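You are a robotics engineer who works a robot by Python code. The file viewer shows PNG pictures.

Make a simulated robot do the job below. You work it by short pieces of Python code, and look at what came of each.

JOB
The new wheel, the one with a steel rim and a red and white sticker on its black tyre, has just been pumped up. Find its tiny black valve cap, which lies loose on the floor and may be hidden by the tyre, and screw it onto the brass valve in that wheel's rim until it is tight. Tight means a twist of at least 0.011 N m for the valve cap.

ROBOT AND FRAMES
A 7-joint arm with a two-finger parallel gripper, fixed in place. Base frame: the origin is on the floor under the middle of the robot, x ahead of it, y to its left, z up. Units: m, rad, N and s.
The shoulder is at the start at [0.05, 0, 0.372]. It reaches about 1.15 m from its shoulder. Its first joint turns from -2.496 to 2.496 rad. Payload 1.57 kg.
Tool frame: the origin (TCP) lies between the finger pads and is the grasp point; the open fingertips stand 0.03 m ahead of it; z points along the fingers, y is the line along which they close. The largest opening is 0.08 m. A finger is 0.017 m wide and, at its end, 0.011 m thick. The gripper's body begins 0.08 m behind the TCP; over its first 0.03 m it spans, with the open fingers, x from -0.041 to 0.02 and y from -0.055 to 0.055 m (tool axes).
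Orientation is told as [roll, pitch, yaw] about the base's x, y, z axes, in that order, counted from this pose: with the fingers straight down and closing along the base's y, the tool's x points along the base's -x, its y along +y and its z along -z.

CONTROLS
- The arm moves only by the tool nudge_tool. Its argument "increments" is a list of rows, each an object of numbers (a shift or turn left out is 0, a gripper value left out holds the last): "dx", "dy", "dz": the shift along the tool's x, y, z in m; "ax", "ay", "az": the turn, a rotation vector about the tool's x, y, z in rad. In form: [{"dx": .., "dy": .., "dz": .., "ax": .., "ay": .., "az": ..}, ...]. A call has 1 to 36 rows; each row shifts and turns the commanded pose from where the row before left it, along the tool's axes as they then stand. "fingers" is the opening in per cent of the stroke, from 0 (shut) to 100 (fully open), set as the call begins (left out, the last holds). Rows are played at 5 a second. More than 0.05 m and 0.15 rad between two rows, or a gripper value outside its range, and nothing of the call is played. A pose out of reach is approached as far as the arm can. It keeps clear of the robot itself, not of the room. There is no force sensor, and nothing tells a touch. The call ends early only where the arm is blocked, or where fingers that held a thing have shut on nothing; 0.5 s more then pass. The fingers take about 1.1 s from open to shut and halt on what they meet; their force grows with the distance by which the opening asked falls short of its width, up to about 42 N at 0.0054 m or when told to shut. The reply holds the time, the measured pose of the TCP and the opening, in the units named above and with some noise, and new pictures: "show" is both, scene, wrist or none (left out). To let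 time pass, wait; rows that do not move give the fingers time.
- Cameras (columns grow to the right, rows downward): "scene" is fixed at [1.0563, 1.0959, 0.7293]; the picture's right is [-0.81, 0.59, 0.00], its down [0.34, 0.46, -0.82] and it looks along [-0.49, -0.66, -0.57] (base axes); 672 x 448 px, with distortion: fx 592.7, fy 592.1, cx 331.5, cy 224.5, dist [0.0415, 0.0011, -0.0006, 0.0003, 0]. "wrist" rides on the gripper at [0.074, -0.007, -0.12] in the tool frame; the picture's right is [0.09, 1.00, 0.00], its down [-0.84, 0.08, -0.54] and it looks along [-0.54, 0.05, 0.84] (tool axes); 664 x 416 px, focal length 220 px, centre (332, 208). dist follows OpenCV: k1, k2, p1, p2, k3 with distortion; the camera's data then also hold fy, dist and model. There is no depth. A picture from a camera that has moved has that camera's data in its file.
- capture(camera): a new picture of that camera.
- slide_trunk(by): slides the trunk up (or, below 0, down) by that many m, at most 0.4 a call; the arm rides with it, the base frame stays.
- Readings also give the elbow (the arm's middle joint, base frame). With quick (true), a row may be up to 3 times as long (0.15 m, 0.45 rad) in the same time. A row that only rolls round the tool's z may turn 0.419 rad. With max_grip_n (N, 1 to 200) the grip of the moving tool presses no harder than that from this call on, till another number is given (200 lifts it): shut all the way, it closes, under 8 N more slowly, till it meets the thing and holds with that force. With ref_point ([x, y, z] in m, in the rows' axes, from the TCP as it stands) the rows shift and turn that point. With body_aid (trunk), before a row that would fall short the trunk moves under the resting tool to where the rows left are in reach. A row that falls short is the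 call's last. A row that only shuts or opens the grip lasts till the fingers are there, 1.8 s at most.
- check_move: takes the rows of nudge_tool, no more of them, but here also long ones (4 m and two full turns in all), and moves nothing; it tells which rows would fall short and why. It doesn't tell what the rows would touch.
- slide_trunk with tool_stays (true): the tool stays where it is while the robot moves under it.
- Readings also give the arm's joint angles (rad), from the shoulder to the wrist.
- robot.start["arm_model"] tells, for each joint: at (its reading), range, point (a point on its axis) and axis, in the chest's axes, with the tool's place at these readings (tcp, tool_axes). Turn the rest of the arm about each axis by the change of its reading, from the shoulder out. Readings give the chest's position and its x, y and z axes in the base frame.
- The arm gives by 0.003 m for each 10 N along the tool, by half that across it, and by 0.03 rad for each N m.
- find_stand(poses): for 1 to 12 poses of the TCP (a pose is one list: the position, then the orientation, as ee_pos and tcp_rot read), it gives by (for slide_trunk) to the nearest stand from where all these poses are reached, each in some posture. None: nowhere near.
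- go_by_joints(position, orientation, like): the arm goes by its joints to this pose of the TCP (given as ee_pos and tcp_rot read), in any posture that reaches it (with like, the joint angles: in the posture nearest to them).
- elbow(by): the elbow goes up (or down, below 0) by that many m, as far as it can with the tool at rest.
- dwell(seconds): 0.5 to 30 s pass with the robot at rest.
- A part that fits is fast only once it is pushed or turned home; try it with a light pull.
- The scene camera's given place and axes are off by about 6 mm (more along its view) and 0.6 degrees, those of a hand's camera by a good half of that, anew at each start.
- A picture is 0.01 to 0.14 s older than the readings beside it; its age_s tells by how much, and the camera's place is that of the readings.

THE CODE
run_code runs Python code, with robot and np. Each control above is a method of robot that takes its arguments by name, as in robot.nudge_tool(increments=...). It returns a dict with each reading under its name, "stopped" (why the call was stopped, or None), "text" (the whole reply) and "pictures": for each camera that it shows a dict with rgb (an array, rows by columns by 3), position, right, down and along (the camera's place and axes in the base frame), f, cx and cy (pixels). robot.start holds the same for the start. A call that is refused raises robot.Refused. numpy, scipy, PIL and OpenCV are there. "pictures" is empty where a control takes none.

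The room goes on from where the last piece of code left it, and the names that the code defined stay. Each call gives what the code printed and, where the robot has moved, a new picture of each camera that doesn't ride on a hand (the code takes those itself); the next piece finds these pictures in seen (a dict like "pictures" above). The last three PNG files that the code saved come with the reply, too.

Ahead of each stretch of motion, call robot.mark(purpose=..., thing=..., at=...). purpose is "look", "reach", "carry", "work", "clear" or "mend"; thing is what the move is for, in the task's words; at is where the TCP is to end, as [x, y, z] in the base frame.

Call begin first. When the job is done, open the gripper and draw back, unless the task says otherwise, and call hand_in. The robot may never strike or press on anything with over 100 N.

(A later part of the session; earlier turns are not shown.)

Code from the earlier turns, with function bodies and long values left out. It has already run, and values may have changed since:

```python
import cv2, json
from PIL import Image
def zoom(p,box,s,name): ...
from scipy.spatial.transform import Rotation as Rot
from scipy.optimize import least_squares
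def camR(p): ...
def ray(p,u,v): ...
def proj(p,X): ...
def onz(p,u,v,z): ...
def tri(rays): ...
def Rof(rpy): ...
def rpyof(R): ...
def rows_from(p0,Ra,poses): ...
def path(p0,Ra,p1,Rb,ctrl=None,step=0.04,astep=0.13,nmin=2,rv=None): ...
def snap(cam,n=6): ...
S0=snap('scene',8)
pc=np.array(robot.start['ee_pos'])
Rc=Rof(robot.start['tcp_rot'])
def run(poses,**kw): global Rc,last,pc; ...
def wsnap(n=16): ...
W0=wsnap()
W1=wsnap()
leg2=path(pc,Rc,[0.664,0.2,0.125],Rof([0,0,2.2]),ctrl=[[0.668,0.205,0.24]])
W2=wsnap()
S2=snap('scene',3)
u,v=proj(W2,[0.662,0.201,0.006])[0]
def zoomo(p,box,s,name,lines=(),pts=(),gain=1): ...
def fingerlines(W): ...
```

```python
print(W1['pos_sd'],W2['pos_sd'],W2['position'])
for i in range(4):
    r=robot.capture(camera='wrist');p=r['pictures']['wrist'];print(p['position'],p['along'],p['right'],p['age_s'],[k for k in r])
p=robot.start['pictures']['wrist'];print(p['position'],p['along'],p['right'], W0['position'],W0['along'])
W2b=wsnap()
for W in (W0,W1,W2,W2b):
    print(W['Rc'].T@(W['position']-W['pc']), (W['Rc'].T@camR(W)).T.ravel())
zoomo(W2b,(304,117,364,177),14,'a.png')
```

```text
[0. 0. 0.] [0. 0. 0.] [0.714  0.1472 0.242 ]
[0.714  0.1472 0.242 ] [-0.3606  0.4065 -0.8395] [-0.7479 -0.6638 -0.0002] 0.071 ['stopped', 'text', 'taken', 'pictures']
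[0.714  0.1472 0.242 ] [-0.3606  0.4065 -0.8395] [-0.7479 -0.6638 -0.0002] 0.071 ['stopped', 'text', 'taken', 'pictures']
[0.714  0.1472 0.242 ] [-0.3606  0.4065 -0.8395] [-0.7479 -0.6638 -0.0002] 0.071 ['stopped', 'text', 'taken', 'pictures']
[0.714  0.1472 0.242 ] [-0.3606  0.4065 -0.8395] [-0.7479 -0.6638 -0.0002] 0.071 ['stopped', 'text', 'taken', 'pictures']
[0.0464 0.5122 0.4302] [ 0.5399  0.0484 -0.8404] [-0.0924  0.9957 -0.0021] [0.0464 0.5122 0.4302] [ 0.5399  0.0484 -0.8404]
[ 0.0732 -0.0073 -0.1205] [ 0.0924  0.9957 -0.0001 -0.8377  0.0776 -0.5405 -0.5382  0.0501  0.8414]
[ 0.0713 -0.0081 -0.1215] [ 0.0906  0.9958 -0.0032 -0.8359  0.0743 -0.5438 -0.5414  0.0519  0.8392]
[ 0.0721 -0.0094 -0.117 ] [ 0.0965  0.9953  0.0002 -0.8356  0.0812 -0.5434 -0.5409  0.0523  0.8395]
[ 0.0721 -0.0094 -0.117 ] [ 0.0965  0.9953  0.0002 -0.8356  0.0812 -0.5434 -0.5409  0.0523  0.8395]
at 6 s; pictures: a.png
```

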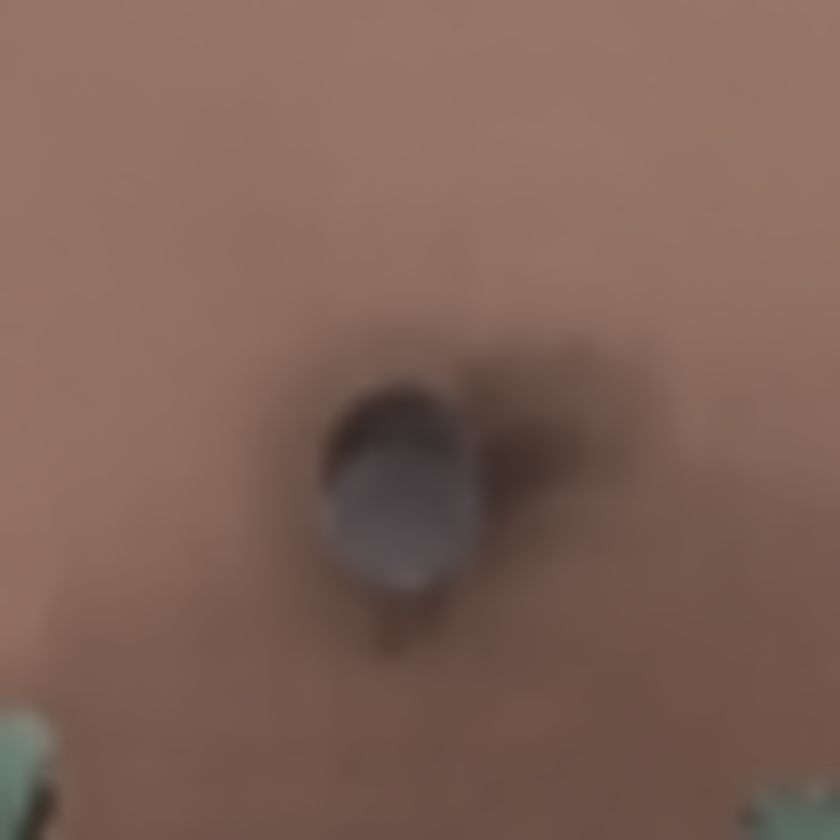

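```python
def orth(M):
    U,_,V=np.linalg.svd(M);return U@V
Mn=orth(np.mean([W['R'].T@camR(W) for W in (W0,W1,W2)],0)); tn=np.array([0.0738,-0.0074,-0.120])
def toolpose(W):
    R=orth(camR(W))@Mn.T; return W['position']-R@tn,R
for W in (W0,W1,W2):
    p,R=toolpose(W);print(p-W['pc'],p-W['ee'],rpyof(R))
def ortho(p,x0,x1,y0,y1,z,res):
    xs=np.arange(x0,x1,res);ys=np.arange(y1,y0,-res)
    X,Y=np.meshgrid(xs,ys);P=np.stack([X.ravel(),Y.ravel(),np.full(X.size,z)],1)
    uv=proj(p,P).reshape(X.shape+(2,)).astype(np.float32)
    return np.clip(cv2.remap(p['rgb'].astype(np.float32),uv[...,0],uv[...,1],cv2.INTER_CUBIC),0,255).astype(np.uint8)
Image.fromarray(np.hstack([ortho(p,0.6,0.95,0.1,0.7,0,0.0008) for p in (W1,W2,S0)])).save('a.png')
def toolcam(t,M): return dict(position=t,right=M[:,0],down=M[:,1],along=M[:,2],f=220.5,cx=332.,cy=208.)
def fl(C,gw):
    L=[]
    for s in(-1,1):
        y0=s*gw/2;y1=y0+s*.011
        for P in ([(.0085,y0,-.08),(.0085,y0,.03),(-.0085,y0,.03),(-.0085,y0,-.08)],[(.0085,y0,.03),(.0085,y1,.03),(.0085,y1,0)]):
            L.append(proj(C,np.array(P)))
    return L
zoomo(W2,(235,150,435,300),6,'b.png',fl(toolcam(tn,Mn),0.036))
zoomo(S2,(170,130,260,265),7,'c.png')
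```

```text
[ 0.0004 -0.      0.0004] [ 0.0004 -0.      0.0004] [-0.0028 -0.0003  0.0002]
[0.0015 0.0024 0.0017] [0.0021 0.0004 0.001 ] [ 0.0026 -0.002   1.1984]
[ 0.0003  0.0025 -0.0029] [ 0.0016  0.     -0.0012] [-0.0008 -0.0017  2.2044]
at 6 s; pictures: a.png, b.png, c.png
```

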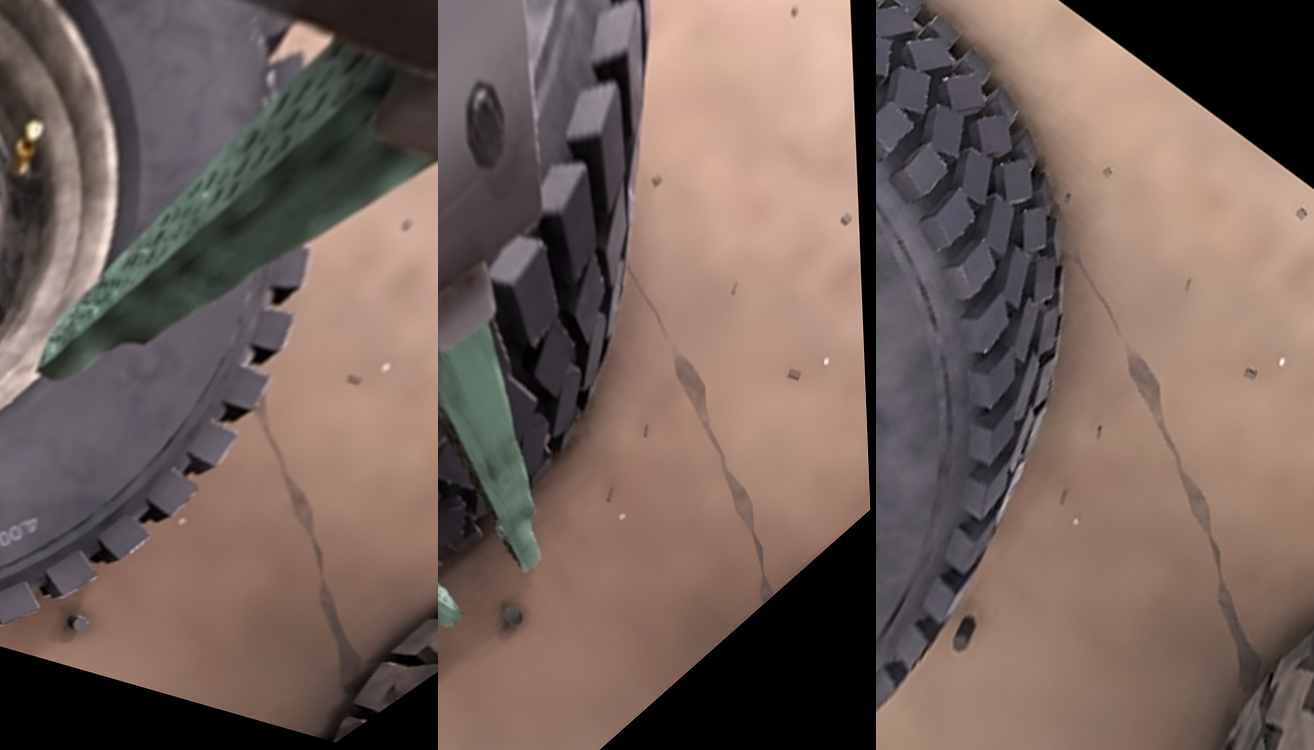

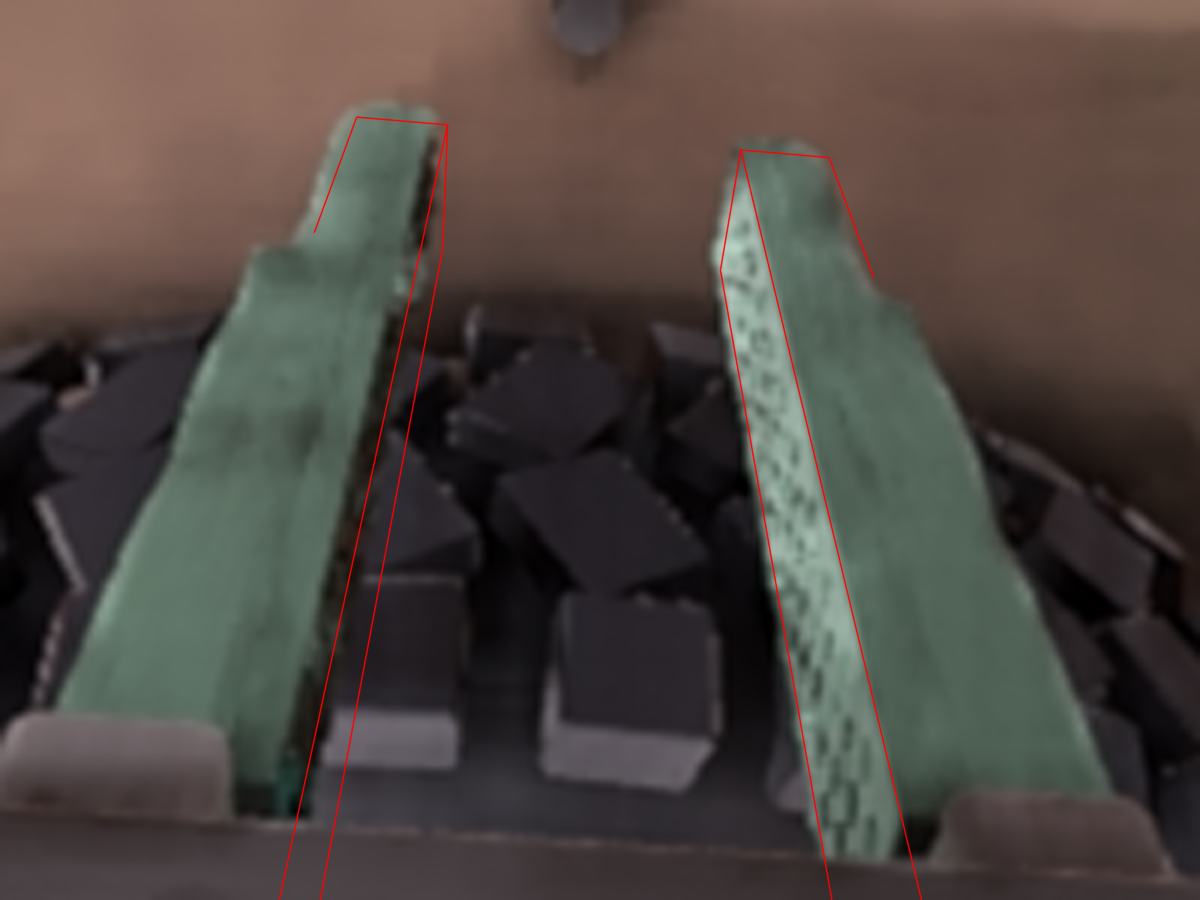

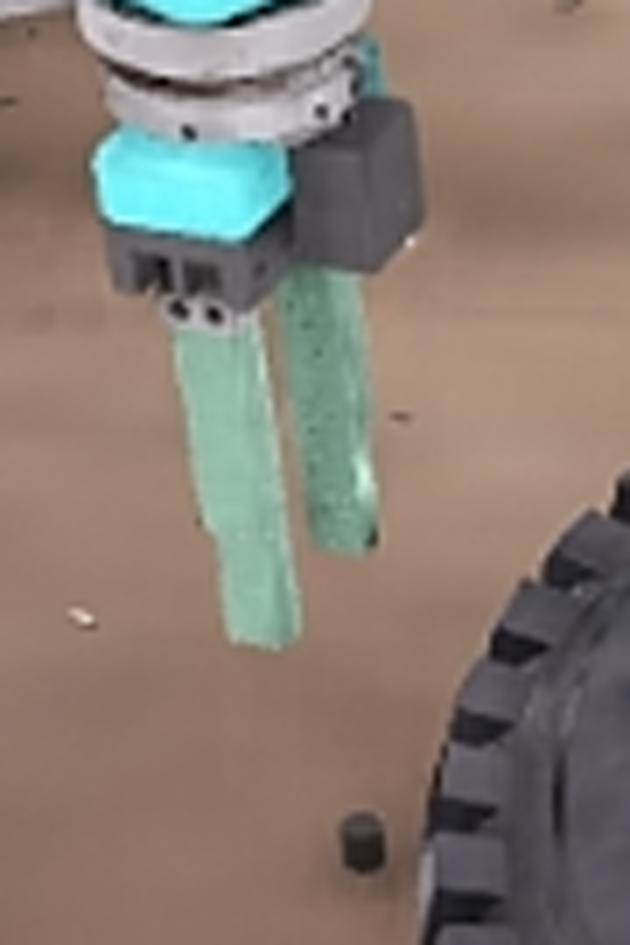

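```python
from scipy import ndimage as ndi
def gray(p): return p['rgb'].astype(np.float32).mean(2)
def blobs(p):
    g=gray(p); bg=ndi.median_filter(g,17); d=ndi.gaussian_filter((g-bg)/bg,0.6)
    c=np.stack([ndi.median_filter(p['rgb'][...,i],11) for i in range(3)],-1)
    fl_=(c[...,0]>c[...,1]*1.1)&(c[...,1]>c[...,2]*1.04)&(c[...,0]<c[...,1]*1.5)&(c[...,0]>80)
    fl_=ndi.binary_erosion(fl_,iterations=3)
    out=[]
    for s in(1,-1):
        lab,n=ndi.label(s*d>0.05)
        for i,sl in enumerate(ndi.find_objects(lab)):
            m=lab[sl]==i+1
            if m.sum()<2 or m.sum()>120 or max(m.shape)>17 or not fl_[sl][m].all() or (s*d[sl][m]).max()<0.11: continue
            wv=(s*d[sl]-0.04)*m; yy,xx=np.mgrid[sl]
            out.append(((wv*xx).sum()/wv.sum(),(wv*yy).sum()/wv.sum(),s))
    return out
views={'S':S0,'W0':W0,'W1':W1,'W2':W2}
B={k:[(b,onz(p,b[0],b[1],0)) for b in blobs(p) if ray(p,b[0],b[1])[1][2]<-0.4] for k,p in views.items()}
tracks=[]
for k in('W2','W1','W0','S'):
    for b,X in B[k]:
        X2=X-(np.array([0.012,-0.002,0]) if k=='S' else 0)
        c=[t for t in tracks if t['s']==b[2] and np.linalg.norm(t['X']-X2)<0.016 and k not in t['obs']]
        if c: min(c,key=lambda t:np.linalg.norm(t['X']-X2))['obs'][k]=b[:2]
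        else: tracks.append(dict(X=X2,s=b[2],obs={k:b[:2]},floor=True))
tracks=[t for t in tracks if len(t['obs'])>1]
for t in tracks: print(t['s'],{k:onz(views[k],*uv,0)[:2] for k,uv in t['obs'].items()})
```

```text
1 {'W2': array([0.9104, 0.4112]), 'W1': array([0.9084, 0.4065]), 'S': array([0.9245, 0.4109])}
1 {'W2': array([0.7471, 0.287 ]), 'W1': array([0.7453, 0.2834]), 'S': array([0.7594, 0.2828])}
-1 {'W2': array([0.5372, 0.001 ]), 'W0': array([ 0.5252, -0.0047]), 'S': array([ 0.5496, -0.01  ])}
-1 {'W2': array([0.8844, 0.4   ]), 'W1': array([0.8827, 0.3962]), 'S': array([0.8996, 0.4019])}
-1 {'W2': array([0.7372, 0.3038]), 'S': array([0.7502, 0.3037])}
-1 {'W2': array([0.4643, 0.0826]), 'W0': array([0.4523, 0.0782])}
-1 {'W2': array([0.766 , 0.3553]), 'S': array([0.7784, 0.3561])}
-1 {'W2': array([0.9257, 0.5241]), 'W1': array([0.9248, 0.5199]), 'S': array([0.9403, 0.5299])}
-1 {'W2': array([0.8365, 0.4688]), 'S': array([0.8495, 0.4732])}
-1 {'W2': array([0.3347, 0.0779]), 'W0': array([0.3202, 0.0732])}
-1 {'W2': array([0.7744, 0.5551]), 'S': array([0.7848, 0.5629])}
-1 {'W2': array([0.3117, 0.1437]), 'W0': array([0.2964, 0.1397])}
1 {'W1': array([0.0507, 0.4149]), 'W0': array([0.0447, 0.4119])}
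1 {'W1': array([0.1768, 0.9626]), 'W0': array([0.1686, 0.9624])}
-1 {'W1': array([0.0259, 0.6201]), 'W0': array([0.0176, 0.619 ]), 'S': array([0.0259, 0.6218])}
-1 {'W1': array([0.9606, 0.3867]), 'S': array([0.9791, 0.3931])}
-1 {'W1': array([0.0303, 0.7005]), 'W0': array([0.021 , 0.7002]), 'S': array([0.0295, 0.7047])}
-1 {'W1': array([0.1427, 1.0395]), 'W0': array([0.1317, 1.0418])}
1 {'W0': array([0.068, 0.613]), 'S': array([0.0753, 0.615 ])}
1 {'W0': array([ 0.4587, -0.2042]), 'S': array([ 0.4824, -0.2126])}
1 {'W0': array([ 0.6512, -0.1159]), 'S': array([ 0.6776, -0.1211])}
-1 {'W0': array([0.2048, 0.8423]), 'S': array([0.2115, 0.8527])}
-1 {'W0': array([ 0.4416, -0.1797]), 'S': array([ 0.4665, -0.1876])}
at 6 s; pictures: none, as the robot has not moved
```

```python
def refine(p,u,v,s=-1,r=4):
    g=gray(p)
    for it in range(5):
        yy,xx=np.mgrid[int(v)-r-1:int(v)+r+3,int(u)-r-1:int(u)+r+3]
        m=np.clip(r+.5-np.hypot(xx-u,yy-v),0,1);G=s*g[yy,xx]
        th=0.5*(G[m>.5].max()+np.percentile(G[m>.5],25));wv=np.clip(G-th,0,None)*m
        u,v=(wv*xx).sum()/wv.sum(),(wv*yy).sum()/wv.sum()
    return u,v
holes=[[0.4802,0.4288,0.0778],[0.5216,0.4886,0.0769],[0.463,0.5289,0.078],[0.4218,0.4701,0.0779]]
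hs=[{'S':(367.8,242.2),'W1':(368.3,176.3),'W0':(279.7,275.4)},{'S':(371.8,267.2),'W1':(349.3,214.8)},{'S':(412.3,266.2),'W1':(389.3,226.3),'W0':(321.9,273.3)},{'S':(407.3,241.8),'W0':(297.4,259.3)}]
for X,o in zip(holes,hs): tracks.append(dict(X=np.array(X),s=-1,floor=False,obs={k:refine(views[k],*uv,r=4 if k!='W0' else 3) for k,uv in o.items()}))
tracks.append(dict(X=np.array([0.66,0.205,0.013]),floor=False,name='captop',obs={'W1':(188.6,34.2),'W2':(332.3,153.3),'S':(221.2,247.6)}))
def corrected(k,mount,scn,dv,intr):
    p=views[k];q={a:p[a] for a in p if a in('f','fy','cx','cy','dist','rgb')}
    R=orth(camR(p));t=np.array(p['position'])
    if k[0]=='S': t=t+scn[:3];R=R@Rot.from_rotvec(scn[3:]).as_matrix()
    else:
        tp,Rt=toolpose(p); tp=tp+dv[:3];Rt=Rot.from_rotvec(dv[3:]).as_matrix()@Rt
        t=tp+Rt@(tn+mount[:3]);R=Rt@Mn@Rot.from_rotvec(mount[3:]).as_matrix()
        q['f']=p['f']*(1+intr[0]);q['dist']=np.array([intr[1],0,0,0,0]);q['cx']=331.5;q['cy']=207.5;q['tp']=tp;q['Rt']=Rt
    q.update(position=t,right=R[:,0],down=R[:,1],along=R[:,2]);return q
def fproj(p,X):
    Xc=(np.atleast_2d(X)-p['position'])@camR(p);xy=Xc[:,:2]/Xc[:,2:];r2=(xy**2).sum(1,keepdims=True);d=p['dist']
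    x,y=xy[:,:1],xy[:,1:]
    xy=xy*(1+d[0]*r2+d[1]*r2**2)+np.hstack([2*d[2]*x*y+d[3]*(r2+2*x*x),d[2]*(r2+2*y*y)+2*d[3]*x*y])
    return xy*[p['f'],p.get('fy',p['f'])]+[p['cx'],p['cy']]
def BA(sp=0.0007,sr=0.0015,si=(0.01,0.01),verbose=True):
    ks=[k for k in views if k[0]=='W'];n0=14+6*len(ks)
    idx={k:[i for i,t in enumerate(tracks) if k in t['obs']] for k in views}
    ob={k:np.array([tracks[i]['obs'][k] for i in idx[k]]) for k in views}
    fi=[i for i,t in enumerate(tracks) if t['floor']]
    def cams(x): return {k:corrected(k,x[:6],x[6:12],x[14+6*ks.index(k):20+6*ks.index(k)] if k in ks else None,x[12:14]) for k in views}
    sig=np.r_[[.002]*3,[.004]*3,[.006]*3,[.008]*3,si,([sp]*3+[sr]*3)*len(ks)]
    def res(x):
        C=cams(x);P=x[n0:].reshape(-1,3)
        e=np.concatenate([(fproj(C[k],P[idx[k]])-ob[k]).ravel()/0.25 for k in views if idx[k]])
        e=np.sign(e)*np.sqrt(4*np.log1p(e*e/4))
        return np.r_[e,x[:n0]/sig,(P[fi,2]-0.0007)/0.0005]
    f=least_squares(res,np.r_[np.zeros(n0),np.array([t['X'] for t in tracks]).ravel()],x_scale=0.001)
    sd=np.sqrt(np.diag(np.linalg.inv(f.jac.T@f.jac)));x=f.x;C=cams(x);P=x[n0:].reshape(-1,3)
    if verbose:
        print('cost',f.cost,'\nmount',x[:6],sd[:6],'\nscene',x[6:12],'\nintr',x[12:14],sd[12:14]);print(x[14:n0].reshape(-1,6))
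        print({k:round(float(np.median(np.abs(fproj(C[k],P[idx[k]])-ob[k]))),3) for k in views if idx[k]})
        for t,X in zip(tracks,P):
            if 'name' in t: print(t['name'],X)
    return x,C,P
x,C,P=BA();x,C,P=BA(si=(1e-4,1e-4))
```

```text
cost 29.022339877509545 
mount [ 0.0004  0.001  -0.0024 -0.0016  0.0042 -0.0036] [0.0011 0.0011 0.001  0.0016 0.0015 0.0021] 
scene [-0.0051 -0.0136 -0.0111  0.0038  0.0125 -0.0001] 
intr [-0.0034 -0.0003] [0.0028 0.001 ]
[[-0.0003  0.0001  0.0001  0.0001  0.0008  0.0014]
 [ 0.0003  0.0005 -0.0002 -0.0001 -0.0007  0.0019]
 [ 0.     -0.0004  0.0003  0.0002  0.0011 -0.0026]]
{'S': 0.072, 'W0': 0.078, 'W1': 0.068, 'W2': 0.048}
captop [0.6587 0.205  0.013 ]
cost 29.91057322611657 
mount [ 0.0009  0.0008 -0.0029 -0.0026  0.0042 -0.0039] [0.001  0.0011 0.0009 0.0013 0.0016 0.002 ] 
scene [-0.0061 -0.014  -0.0119  0.0037  0.0119 -0.0002] 
intr [-0. -0.] [0.0001 0.0001]
[[-0.0003  0.0001  0.0002 -0.0001  0.0007  0.0011]
 [ 0.0003  0.0003 -0.0001 -0.0001 -0.0004  0.002 ]
 [ 0.     -0.0003  0.0002  0.0004  0.0011 -0.0024]]
{'S': 0.076, 'W0': 0.081, 'W1': 0.067, 'W2': 0.049}
captop [0.6588 0.2053 0.013 ]
at 6 s; pictures: none, as the robot has not moved
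```

```python
x,C,P=BA(si=(0.002,1e-4),verbose=False)
def cw(W):
    views['Wtmp']=W;q=corrected('Wtmp',x[:6],None,np.zeros(6),x[12:14]);del views['Wtmp'];return q
def cs(S):
    views['Stmp']=S;q=corrected('Stmp',None,x[6:12],None,None);del views['Stmp'];return q
def TC():
    c=toolcam(tn+x[:3],Mn@Rot.from_rotvec(x[3:6]).as_matrix());c.update(cx=331.5,cy=207.5,f=220.5*(1+x[12]));return c
cap=P[-1].copy()
off=np.array([0.,0.0023,-0.0025])
robot.mark(purpose='reach',thing='valve cap',at=[cap[0],cap[1],0.033])
r=run(path(pc,Rc,np.array([cap[0],cap[1],0.052])-off,Rc,step=0.025),fingers=30)
W3=wsnap();S3=snap('scene',3)
c3=cw(W3);print(c3['tp'],rpyof(c3['Rt']))
def circ(c,r,R=np.eye(3)):
    a=np.linspace(0,2*np.pi,49);return np.array(c)+r*np.stack([np.cos(a),np.sin(a),0*a],1)@R.T
zoomo(W3,(285,135,385,215),12,'a.png',fl(TC(),W3['gw'])+[proj(c3,circ(cap,0.00575)),proj(c3,circ(cap*[1,1,0],0.00575))])
zoomo(S3,(185,195,260,270),12,'b.png')
```

```text
clock: 8.0
ee_pos: [0.6577, 0.2044, 0.0536]
tcp_rot: [-0.001, 0.0, 2.204]
gripper_width: 0.0238
joint angles: [-0.744, 0.501, 0.312, 0.208, -0.049, 0.265, -2.047]
elbow: [0.5072, 0.1794, 0.4966]
joints allow a turn about the tool's z of: [5.236, -1.047]
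trunk travel left (down, up): [-0.092, 0.118]
chest position: [0.0009, 0.0011, 0.457]
chest axes: [[1.0, 0.0, -0.0029], [0.0, 1.0, -0.0025], [0.0029, 0.0025, 1.0]]
stopped None cmd [0.6588 0.2029 0.0545] [0.  0.  2.2] err [-0.0011  0.0015 -0.0009] [ 0.0006 -0.0008  0.004 ]
[0.6577 0.204  0.0538] [ 0.0011 -0.0009  2.2032]
at 8 s; pictures: scene, a.png, b.png
```

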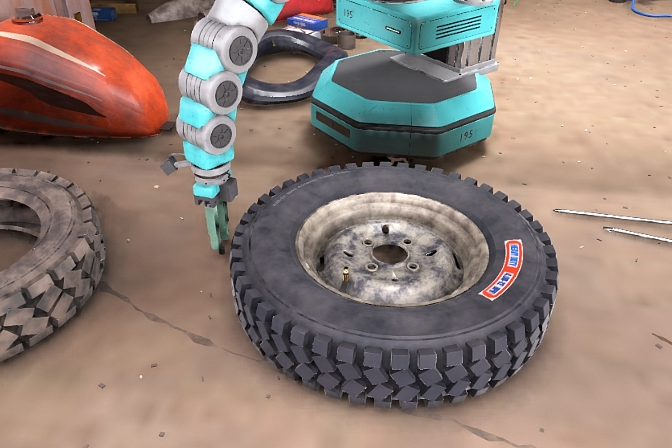

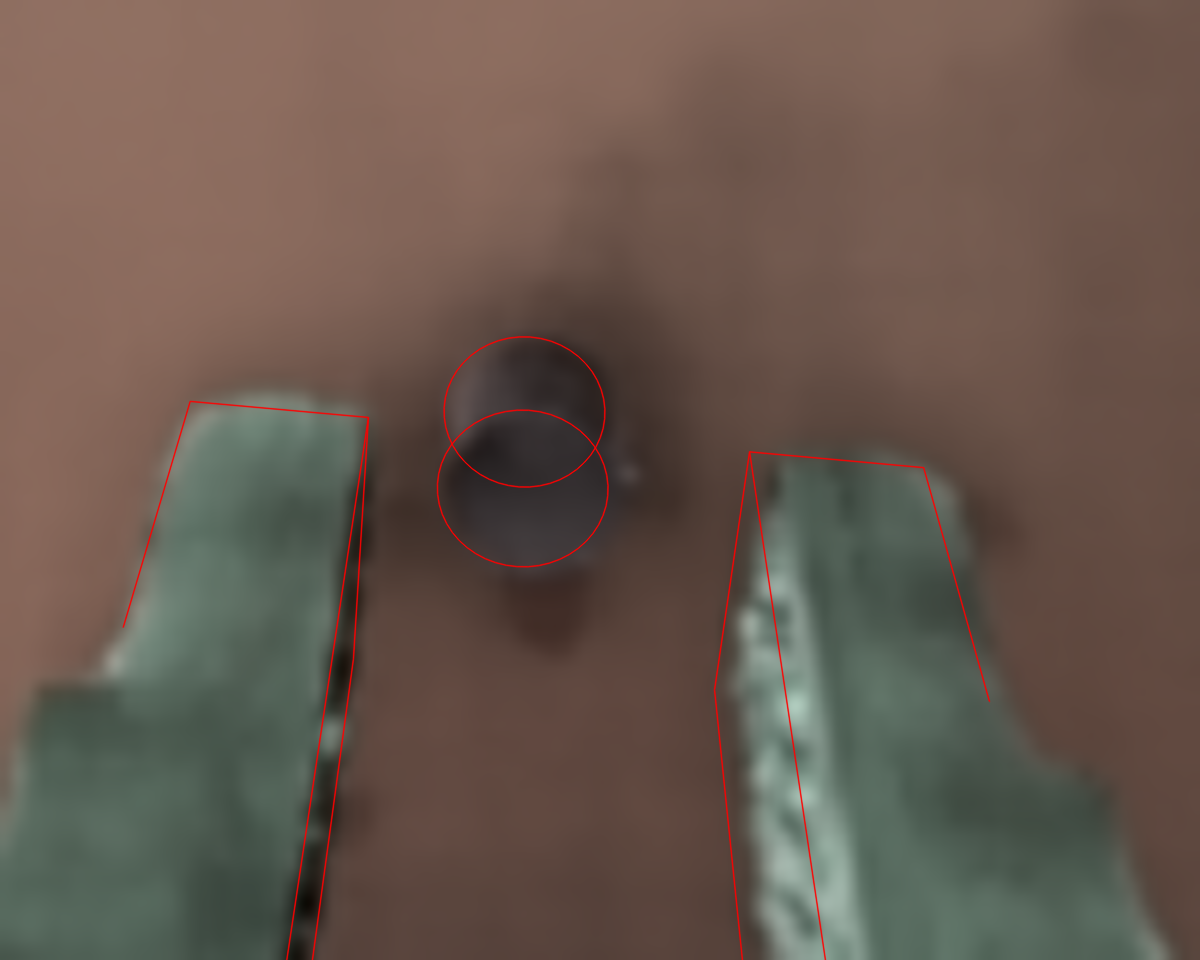

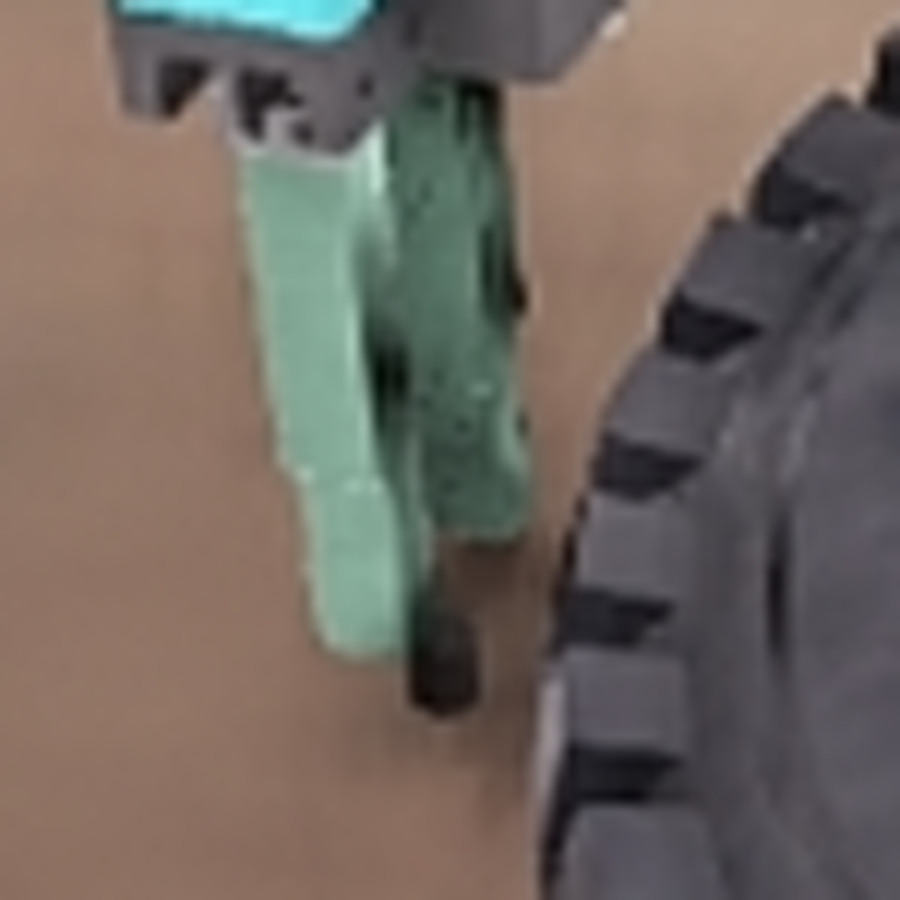

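```python
def addfloor(k,W):
    views[k]=W;c=cw(W);bs=blobs(W)
    for t,X in zip(tracks,P):
        if t['floor']:
            if (X-c['position'])@c['along']<0.02: continue
            uv=fproj(c,X)[0];cand=[b for b in bs if b[2]==t['s'] and np.hypot(*(uv-b[:2]))<4]
            if cand: t['obs'][k]=cand[0][:2];print(k,uv,np.array(cand[0][:2])-uv)
addfloor('W3',W3)
tracks[-1]['obs']['W3']=(329.3,175.7)
toolobs=[((0.0085,0,0.03),(332.1,170.5),(0.3,0.8))]
def BA(sp=0.0007,sr=0.0015,si=(0.002,1e-4),verbose=True):
    ks=[k for k in views if k[0]=='W'];n0=14+6*len(ks)
    idx={k:[i for i,t in enumerate(tracks) if k in t['obs']] for k in views}
    ob={k:np.array([tracks[i]['obs'][k] for i in idx[k]]) for k in views}
    fi=[i for i,t in enumerate(tracks) if t['floor']]
    def cams(x): return {k:corrected(k,x[:6],x[6:12],x[14+6*ks.index(k):20+6*ks.index(k)] if k in ks else None,x[12:14]) for k in views}
    sig=np.r_[[.002]*3,[.004]*3,[.006]*3,[.008]*3,si,([sp]*3+[sr]*3)*len(ks)]
    def res(x):
        C=cams(x);P=x[n0:].reshape(-1,3)
        e=np.concatenate([(fproj(C[k],P[idx[k]])-ob[k]).ravel()/0.25 for k in views if idx[k]])
        e=np.sign(e)*np.sqrt(4*np.log1p(e*e/4))
        c=toolcam(tn+x[:3],Mn@Rot.from_rotvec(x[3:6]).as_matrix());c.update(cx=331.5,cy=207.5,f=220.5*(1+x[12]),dist=np.zeros(5))
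        e2=np.concatenate([(fproj(c,np.array(X))[0]-uv)/s for X,uv,s in toolobs])
        return np.r_[e,e2,x[:n0]/sig,(P[fi,2]-0.0007)/0.0005]
    f=least_squares(res,np.r_[np.zeros(n0),np.array([t['X'] for t in tracks]).ravel()],x_scale=0.001)
    sd=np.sqrt(np.diag(np.linalg.inv(f.jac.T@f.jac)));x=f.x;C=cams(x);P=x[n0:].reshape(-1,3)
    for t,X in zip(tracks,P): t['X']=X.copy()
    if verbose:
        print('cost',f.cost,'\nmount',x[:6],sd[:6],'\nscene',x[6:12],'\nintr',x[12:14],sd[12:14]);print(x[14:n0].reshape(-1,6))
        print({k:round(float(np.median(np.abs(fproj(C[k],P[idx[k]])-ob[k]))),3) for k in views if idx[k]})
        for t,X in zip(tracks,P):
            if 'name' in t: print(t['name'],X,{k:np.round(fproj(C[k],X)[0]-uv,2) for k,uv in t['obs'].items()})
    return x,C,P
x,C,P=BA();cap=P[-1].copy();c3=C['W3']
print(c3['tp'],cap-c3['tp'],c3['Rt'].T@(cap-c3['tp']))
zoomo(W3,(305,150,365,195),20,'a.png',fl(TC(),W3['gw'])+[proj(c3,circ(cap,0.006)),proj(c3,circ(cap*[1,1,0],0.006))],gain=2)
zoomo(W3,(305,150,365,195),20,'b.png',gain=2.2)
```

```text
W3 [189.8735 173.1471] [0.1357 0.2419]
W3 [193.2051 192.8926] [ 0.9338 -0.1752]
W3 [572.0422 207.6107] [2.509  1.1482]
W3 [141.3118 210.9671] [ 0.6811 -0.1823]
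W3 [ 34.874  241.3288] [ 0.5841 -0.3736]
W3 [616.4722 268.1722] [2.2066 1.5704]
W3 [ 86.0146 303.0572] [ 0.2589 -0.0734]
W3 [561.5777 302.3973] [2.9228 1.1375]
cost 37.72531742277535 
mount [ 0.0003  0.0002 -0.0023 -0.0019  0.0042 -0.0048] [0.0007 0.0003 0.0007 0.0014 0.0011 0.0015] 
scene [-0.0063 -0.0144 -0.0126  0.004   0.0118 -0.0006] 
intr [-0.0013 -0.    ] [0.0016 0.0001]
[[-0.0001  0.0002  0.0002  0.0004  0.0005  0.001 ]
 [ 0.      0.0003  0.      0.0001  0.0002  0.0021]
 [-0.0001 -0.0006  0.0006 -0.0002  0.0018 -0.0028]
 [ 0.0003  0.0003 -0.0006  0.001  -0.0017  0.0005]]
{'S': 0.073, 'W0': 0.067, 'W1': 0.065, 'W2': 0.068, 'W3': 0.073}
captop [0.6589 0.2054 0.0132] {'W1': array([-0.02,  0.04]), 'W2': array([ 0.05, -0.02]), 'S': array([ 0.12, -0.05]), 'W3': array([-0.04, -0.03])}
[0.6581 0.2043 0.0532] [ 0.0009  0.0011 -0.04  ] [-0.0004 -0.0013  0.04  ]
at 8 s; pictures: a.png, b.png
```

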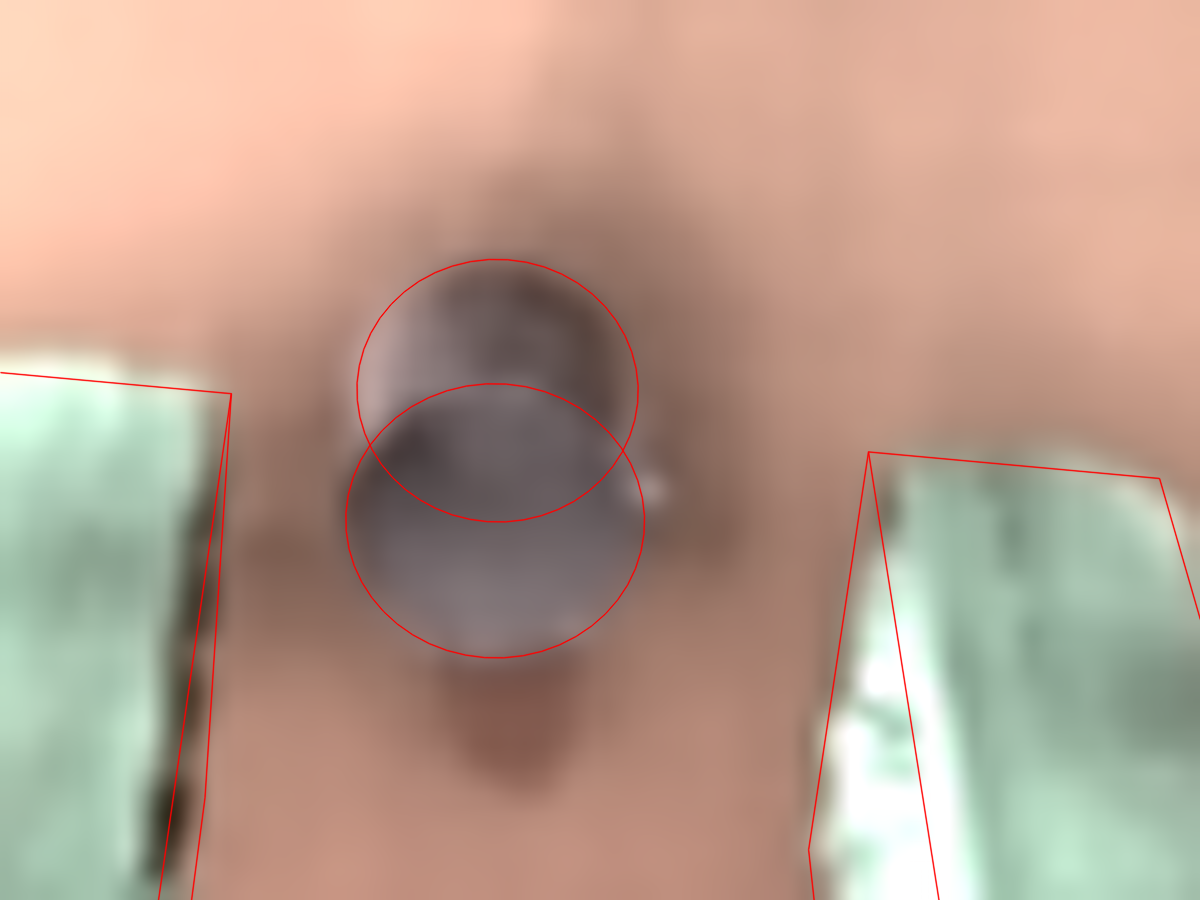

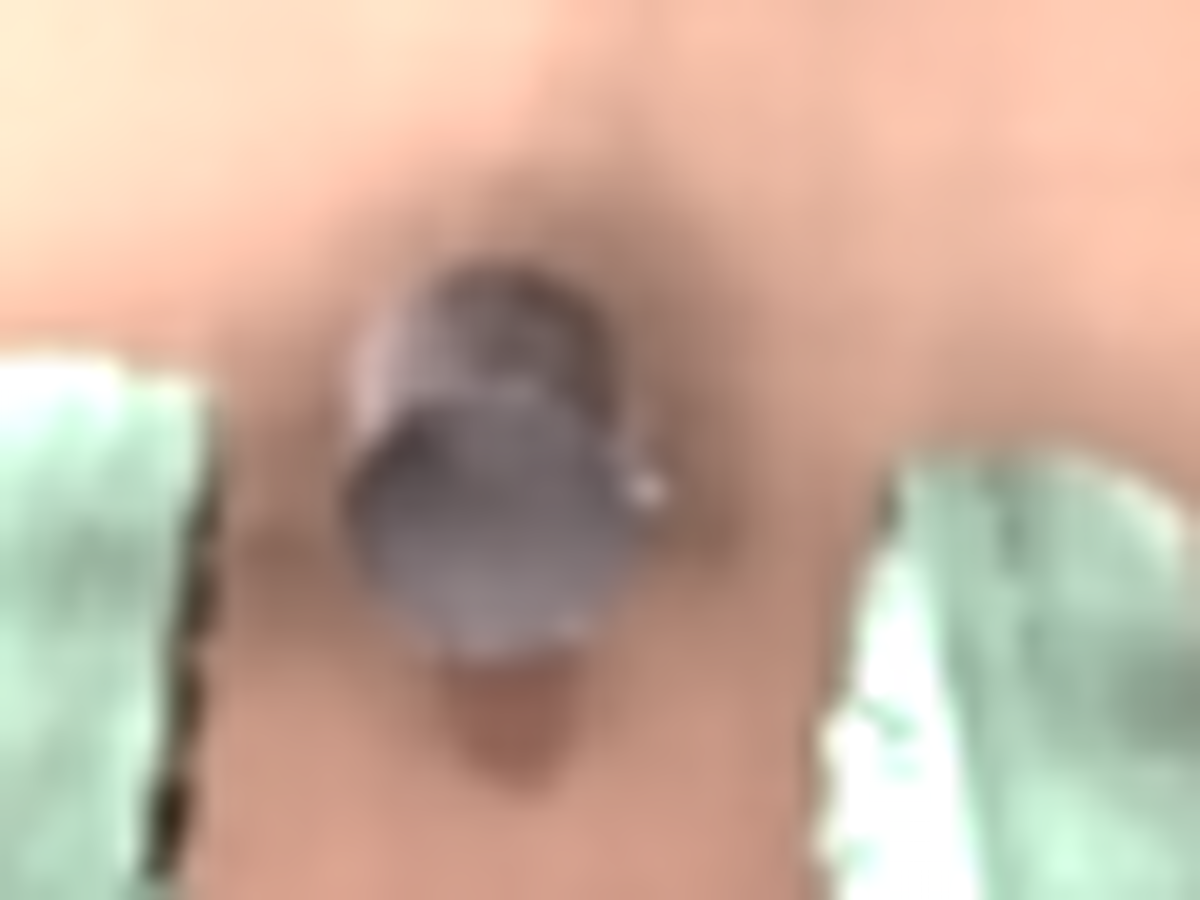

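```python
r=run(path(pc,Rc,pc+np.array([0.0009,0.0011,-0.0207]),Rc,step=0.009))
W4=wsnap();S4=snap('scene',3)
addfloor('W4',W4);x,C,P=BA();cap=P[-1].copy();c4=C['W4']
print(c4['tp'],rpyof(c4['Rt']),cap-c4['tp'],c4['Rt'].T@(cap-c4['tp']))
zoomo(W4,(305,160,365,205),20,'a.png',fl(TC(),W4['gw'])+[proj(c4,circ(cap,0.006)),proj(c4,circ(cap*[1,1,0],0.006))],pts=proj(TC(),[0,0,c4['tp'][2]-.013]),gain=2)
zoomo(S4,(195,215,250,270),14,'b.png')
```

```text
clock: 9.1
ee_pos: [0.6603, 0.2058, 0.0317]
tcp_rot: [-0.001, 0.0, 2.204]
gripper_width: 0.0238
joint angles: [-0.726, 0.522, 0.29, 0.195, 0.002, 0.264, -2.059]
elbow: [0.5071, 0.1817, 0.4774]
joints allow a turn about the tool's z of: [5.236, -1.396]
trunk travel left (down, up): [-0.092, 0.118]
chest position: [0.0009, 0.0011, 0.457]
chest axes: [[1.0, 0.0, -0.0029], [0.0, 1.0, -0.0025], [0.0029, 0.0025, 1.0]]
stopped None cmd [0.6597 0.204  0.0338] [0.  0.  2.2] err [ 0.0006  0.0018 -0.0021] [ 0.0006 -0.0008  0.004 ]
W4 [177.0957 183.9273] [0.6292 1.8572]
W4 [182.0612 204.6018] [0.9228 1.729 ]
W4 [125.8425 223.5336] [0.6232 1.6992]
W4 [ 12.0178 254.7283] [0.0085 2.0829]
W4 [639.8767 284.7219] [2.6308 1.2812]
W4 [ 71.1524 317.6156] [-0.0317  1.789 ]
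W4 [578.6144 318.7481] [2.36   1.0735]
cost 41.89650603353468 
mount [ 0.0001  0.0003 -0.0017 -0.0017  0.0039 -0.0041] [0.0007 0.0003 0.0007 0.0013 0.0011 0.0015] 
scene [-0.0067 -0.0155 -0.0135  0.0041  0.0123 -0.0003] 
intr [-0.0014 -0.    ] [0.0016 0.0001]
[[-0.      0.0002  0.0003  0.0003  0.0004  0.0011]
 [-0.0002  0.0002  0.0002  0.0001  0.0002  0.0023]
 [-0.0005 -0.0007  0.0009  0.      0.0019 -0.0025]
 [-0.      0.0003 -0.0002  0.0013 -0.0016  0.0008]
 [ 0.0009  0.0003 -0.001  -0.0008 -0.0002 -0.0009]]
{'S': 0.072, 'W0': 0.067, 'W1': 0.06, 'W2': 0.076, 'W3': 0.049, 'W4': 0.057}
captop [0.6585 0.2055 0.0132] {'W1': array([-0.01,  0.01]), 'W2': array([ 0.05, -0.01]), 'S': array([ 0.11, -0.05]), 'W3': array([-0.06, -0.03])}
[0.6596 0.2053 0.0316] [-0.0005 -0.0009  2.2045] [-0.0011  0.0002 -0.0185] [-0.0008  0.0008  0.0185]
at 9 s; pictures: scene, a.png, b.png
```

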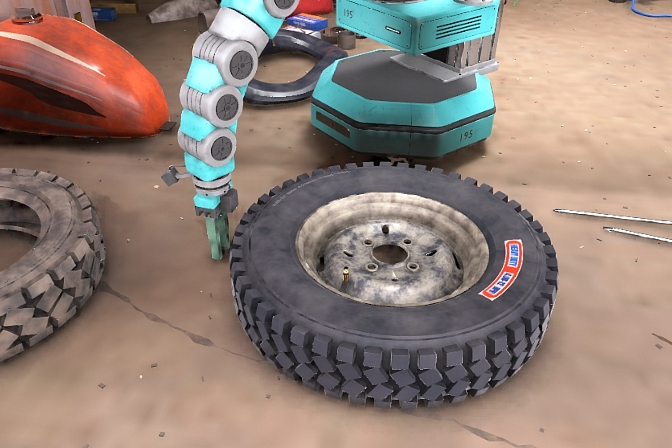

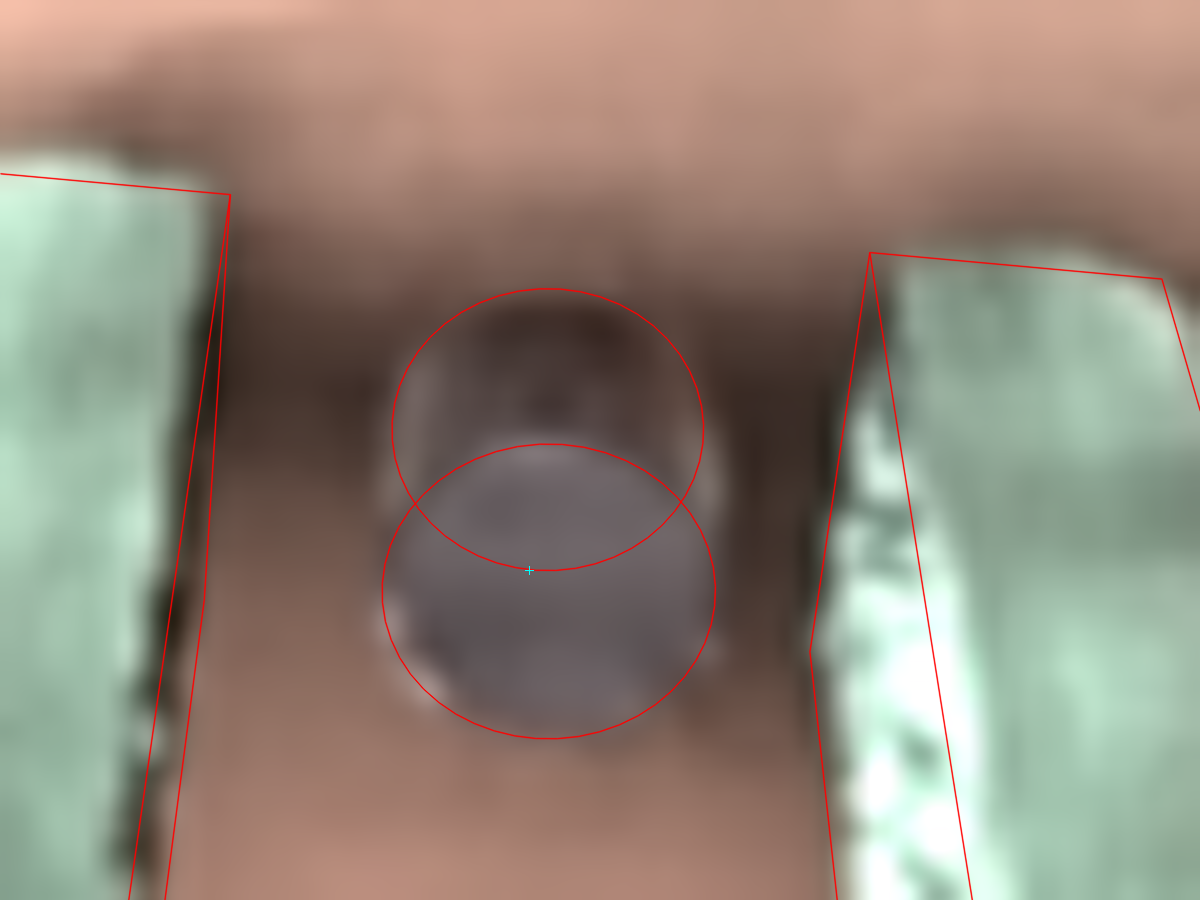

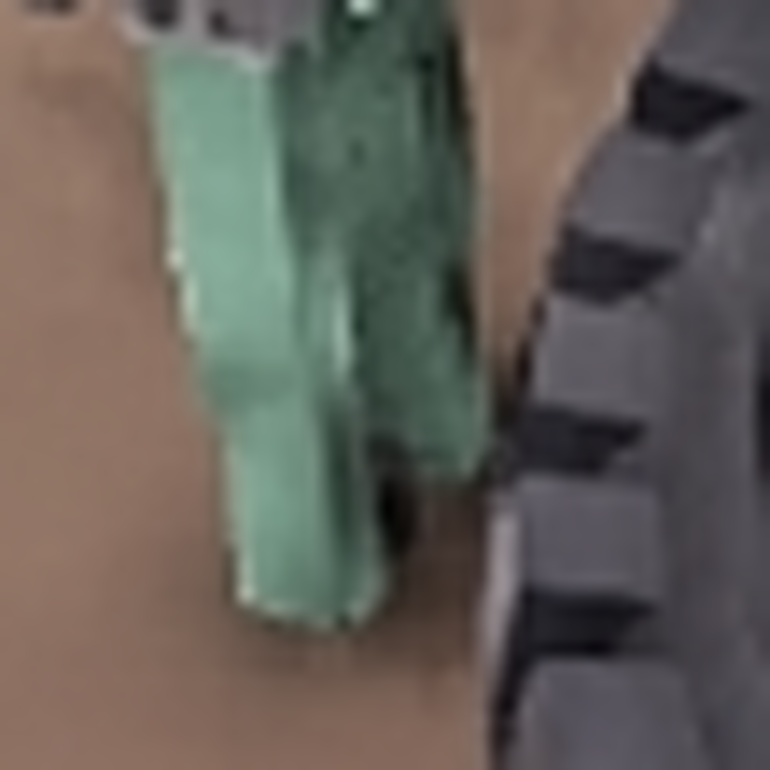

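```python
tracks[-1]['obs']['W4']=(305+549/20-.5,160+587/20-.5)
q=pc+np.array([-0.0009,0.0002,0.0006])
r=run([(q,Rc)]*5,fingers=0,max_grip_n=7)
W5=wsnap();c5=cw(W5);print(c5['tp'],rpyof(c5['Rt']))
zoomo(W5,(305,160,365,205),20,'a.png',fl(TC(),W5['gw'])+[proj(TC(),circ([0,0,.019],0.006)),proj(TC(),circ([0,0,.032],0.006))],gain=2)
zoomo(W5,(305,160,365,205),20,'b.png',gain=2)
```

```text
clock: 10.4
ee_pos: [0.66, 0.2056, 0.0321]
tcp_rot: [0.004, -0.001, 2.204]
gripper_width: 0.0116
joint angles: [-0.726, 0.524, 0.29, 0.194, -0.002, 0.267, -2.056]
elbow: [0.5101, 0.1833, 0.4786]
joints allow a turn about the tool's z of: [5.236, -1.396]
trunk travel left (down, up): [-0.092, 0.118]
chest position: [0.0009, 0.0011, 0.457]
chest axes: [[1.0, 0.0, -0.0029], [0.0, 1.0, -0.0025], [0.0029, 0.0025, 1.0]]
stopped None cmd [0.6588 0.2042 0.0344] [0.  0.  2.2] err [ 0.0012  0.0014 -0.0023] [-0.0016  0.0038  0.004 ]
[0.6577 0.2046 0.0328] [ 0.0047 -0.001   2.203 ]
at 10 s; pictures: scene, a.png, b.png
```

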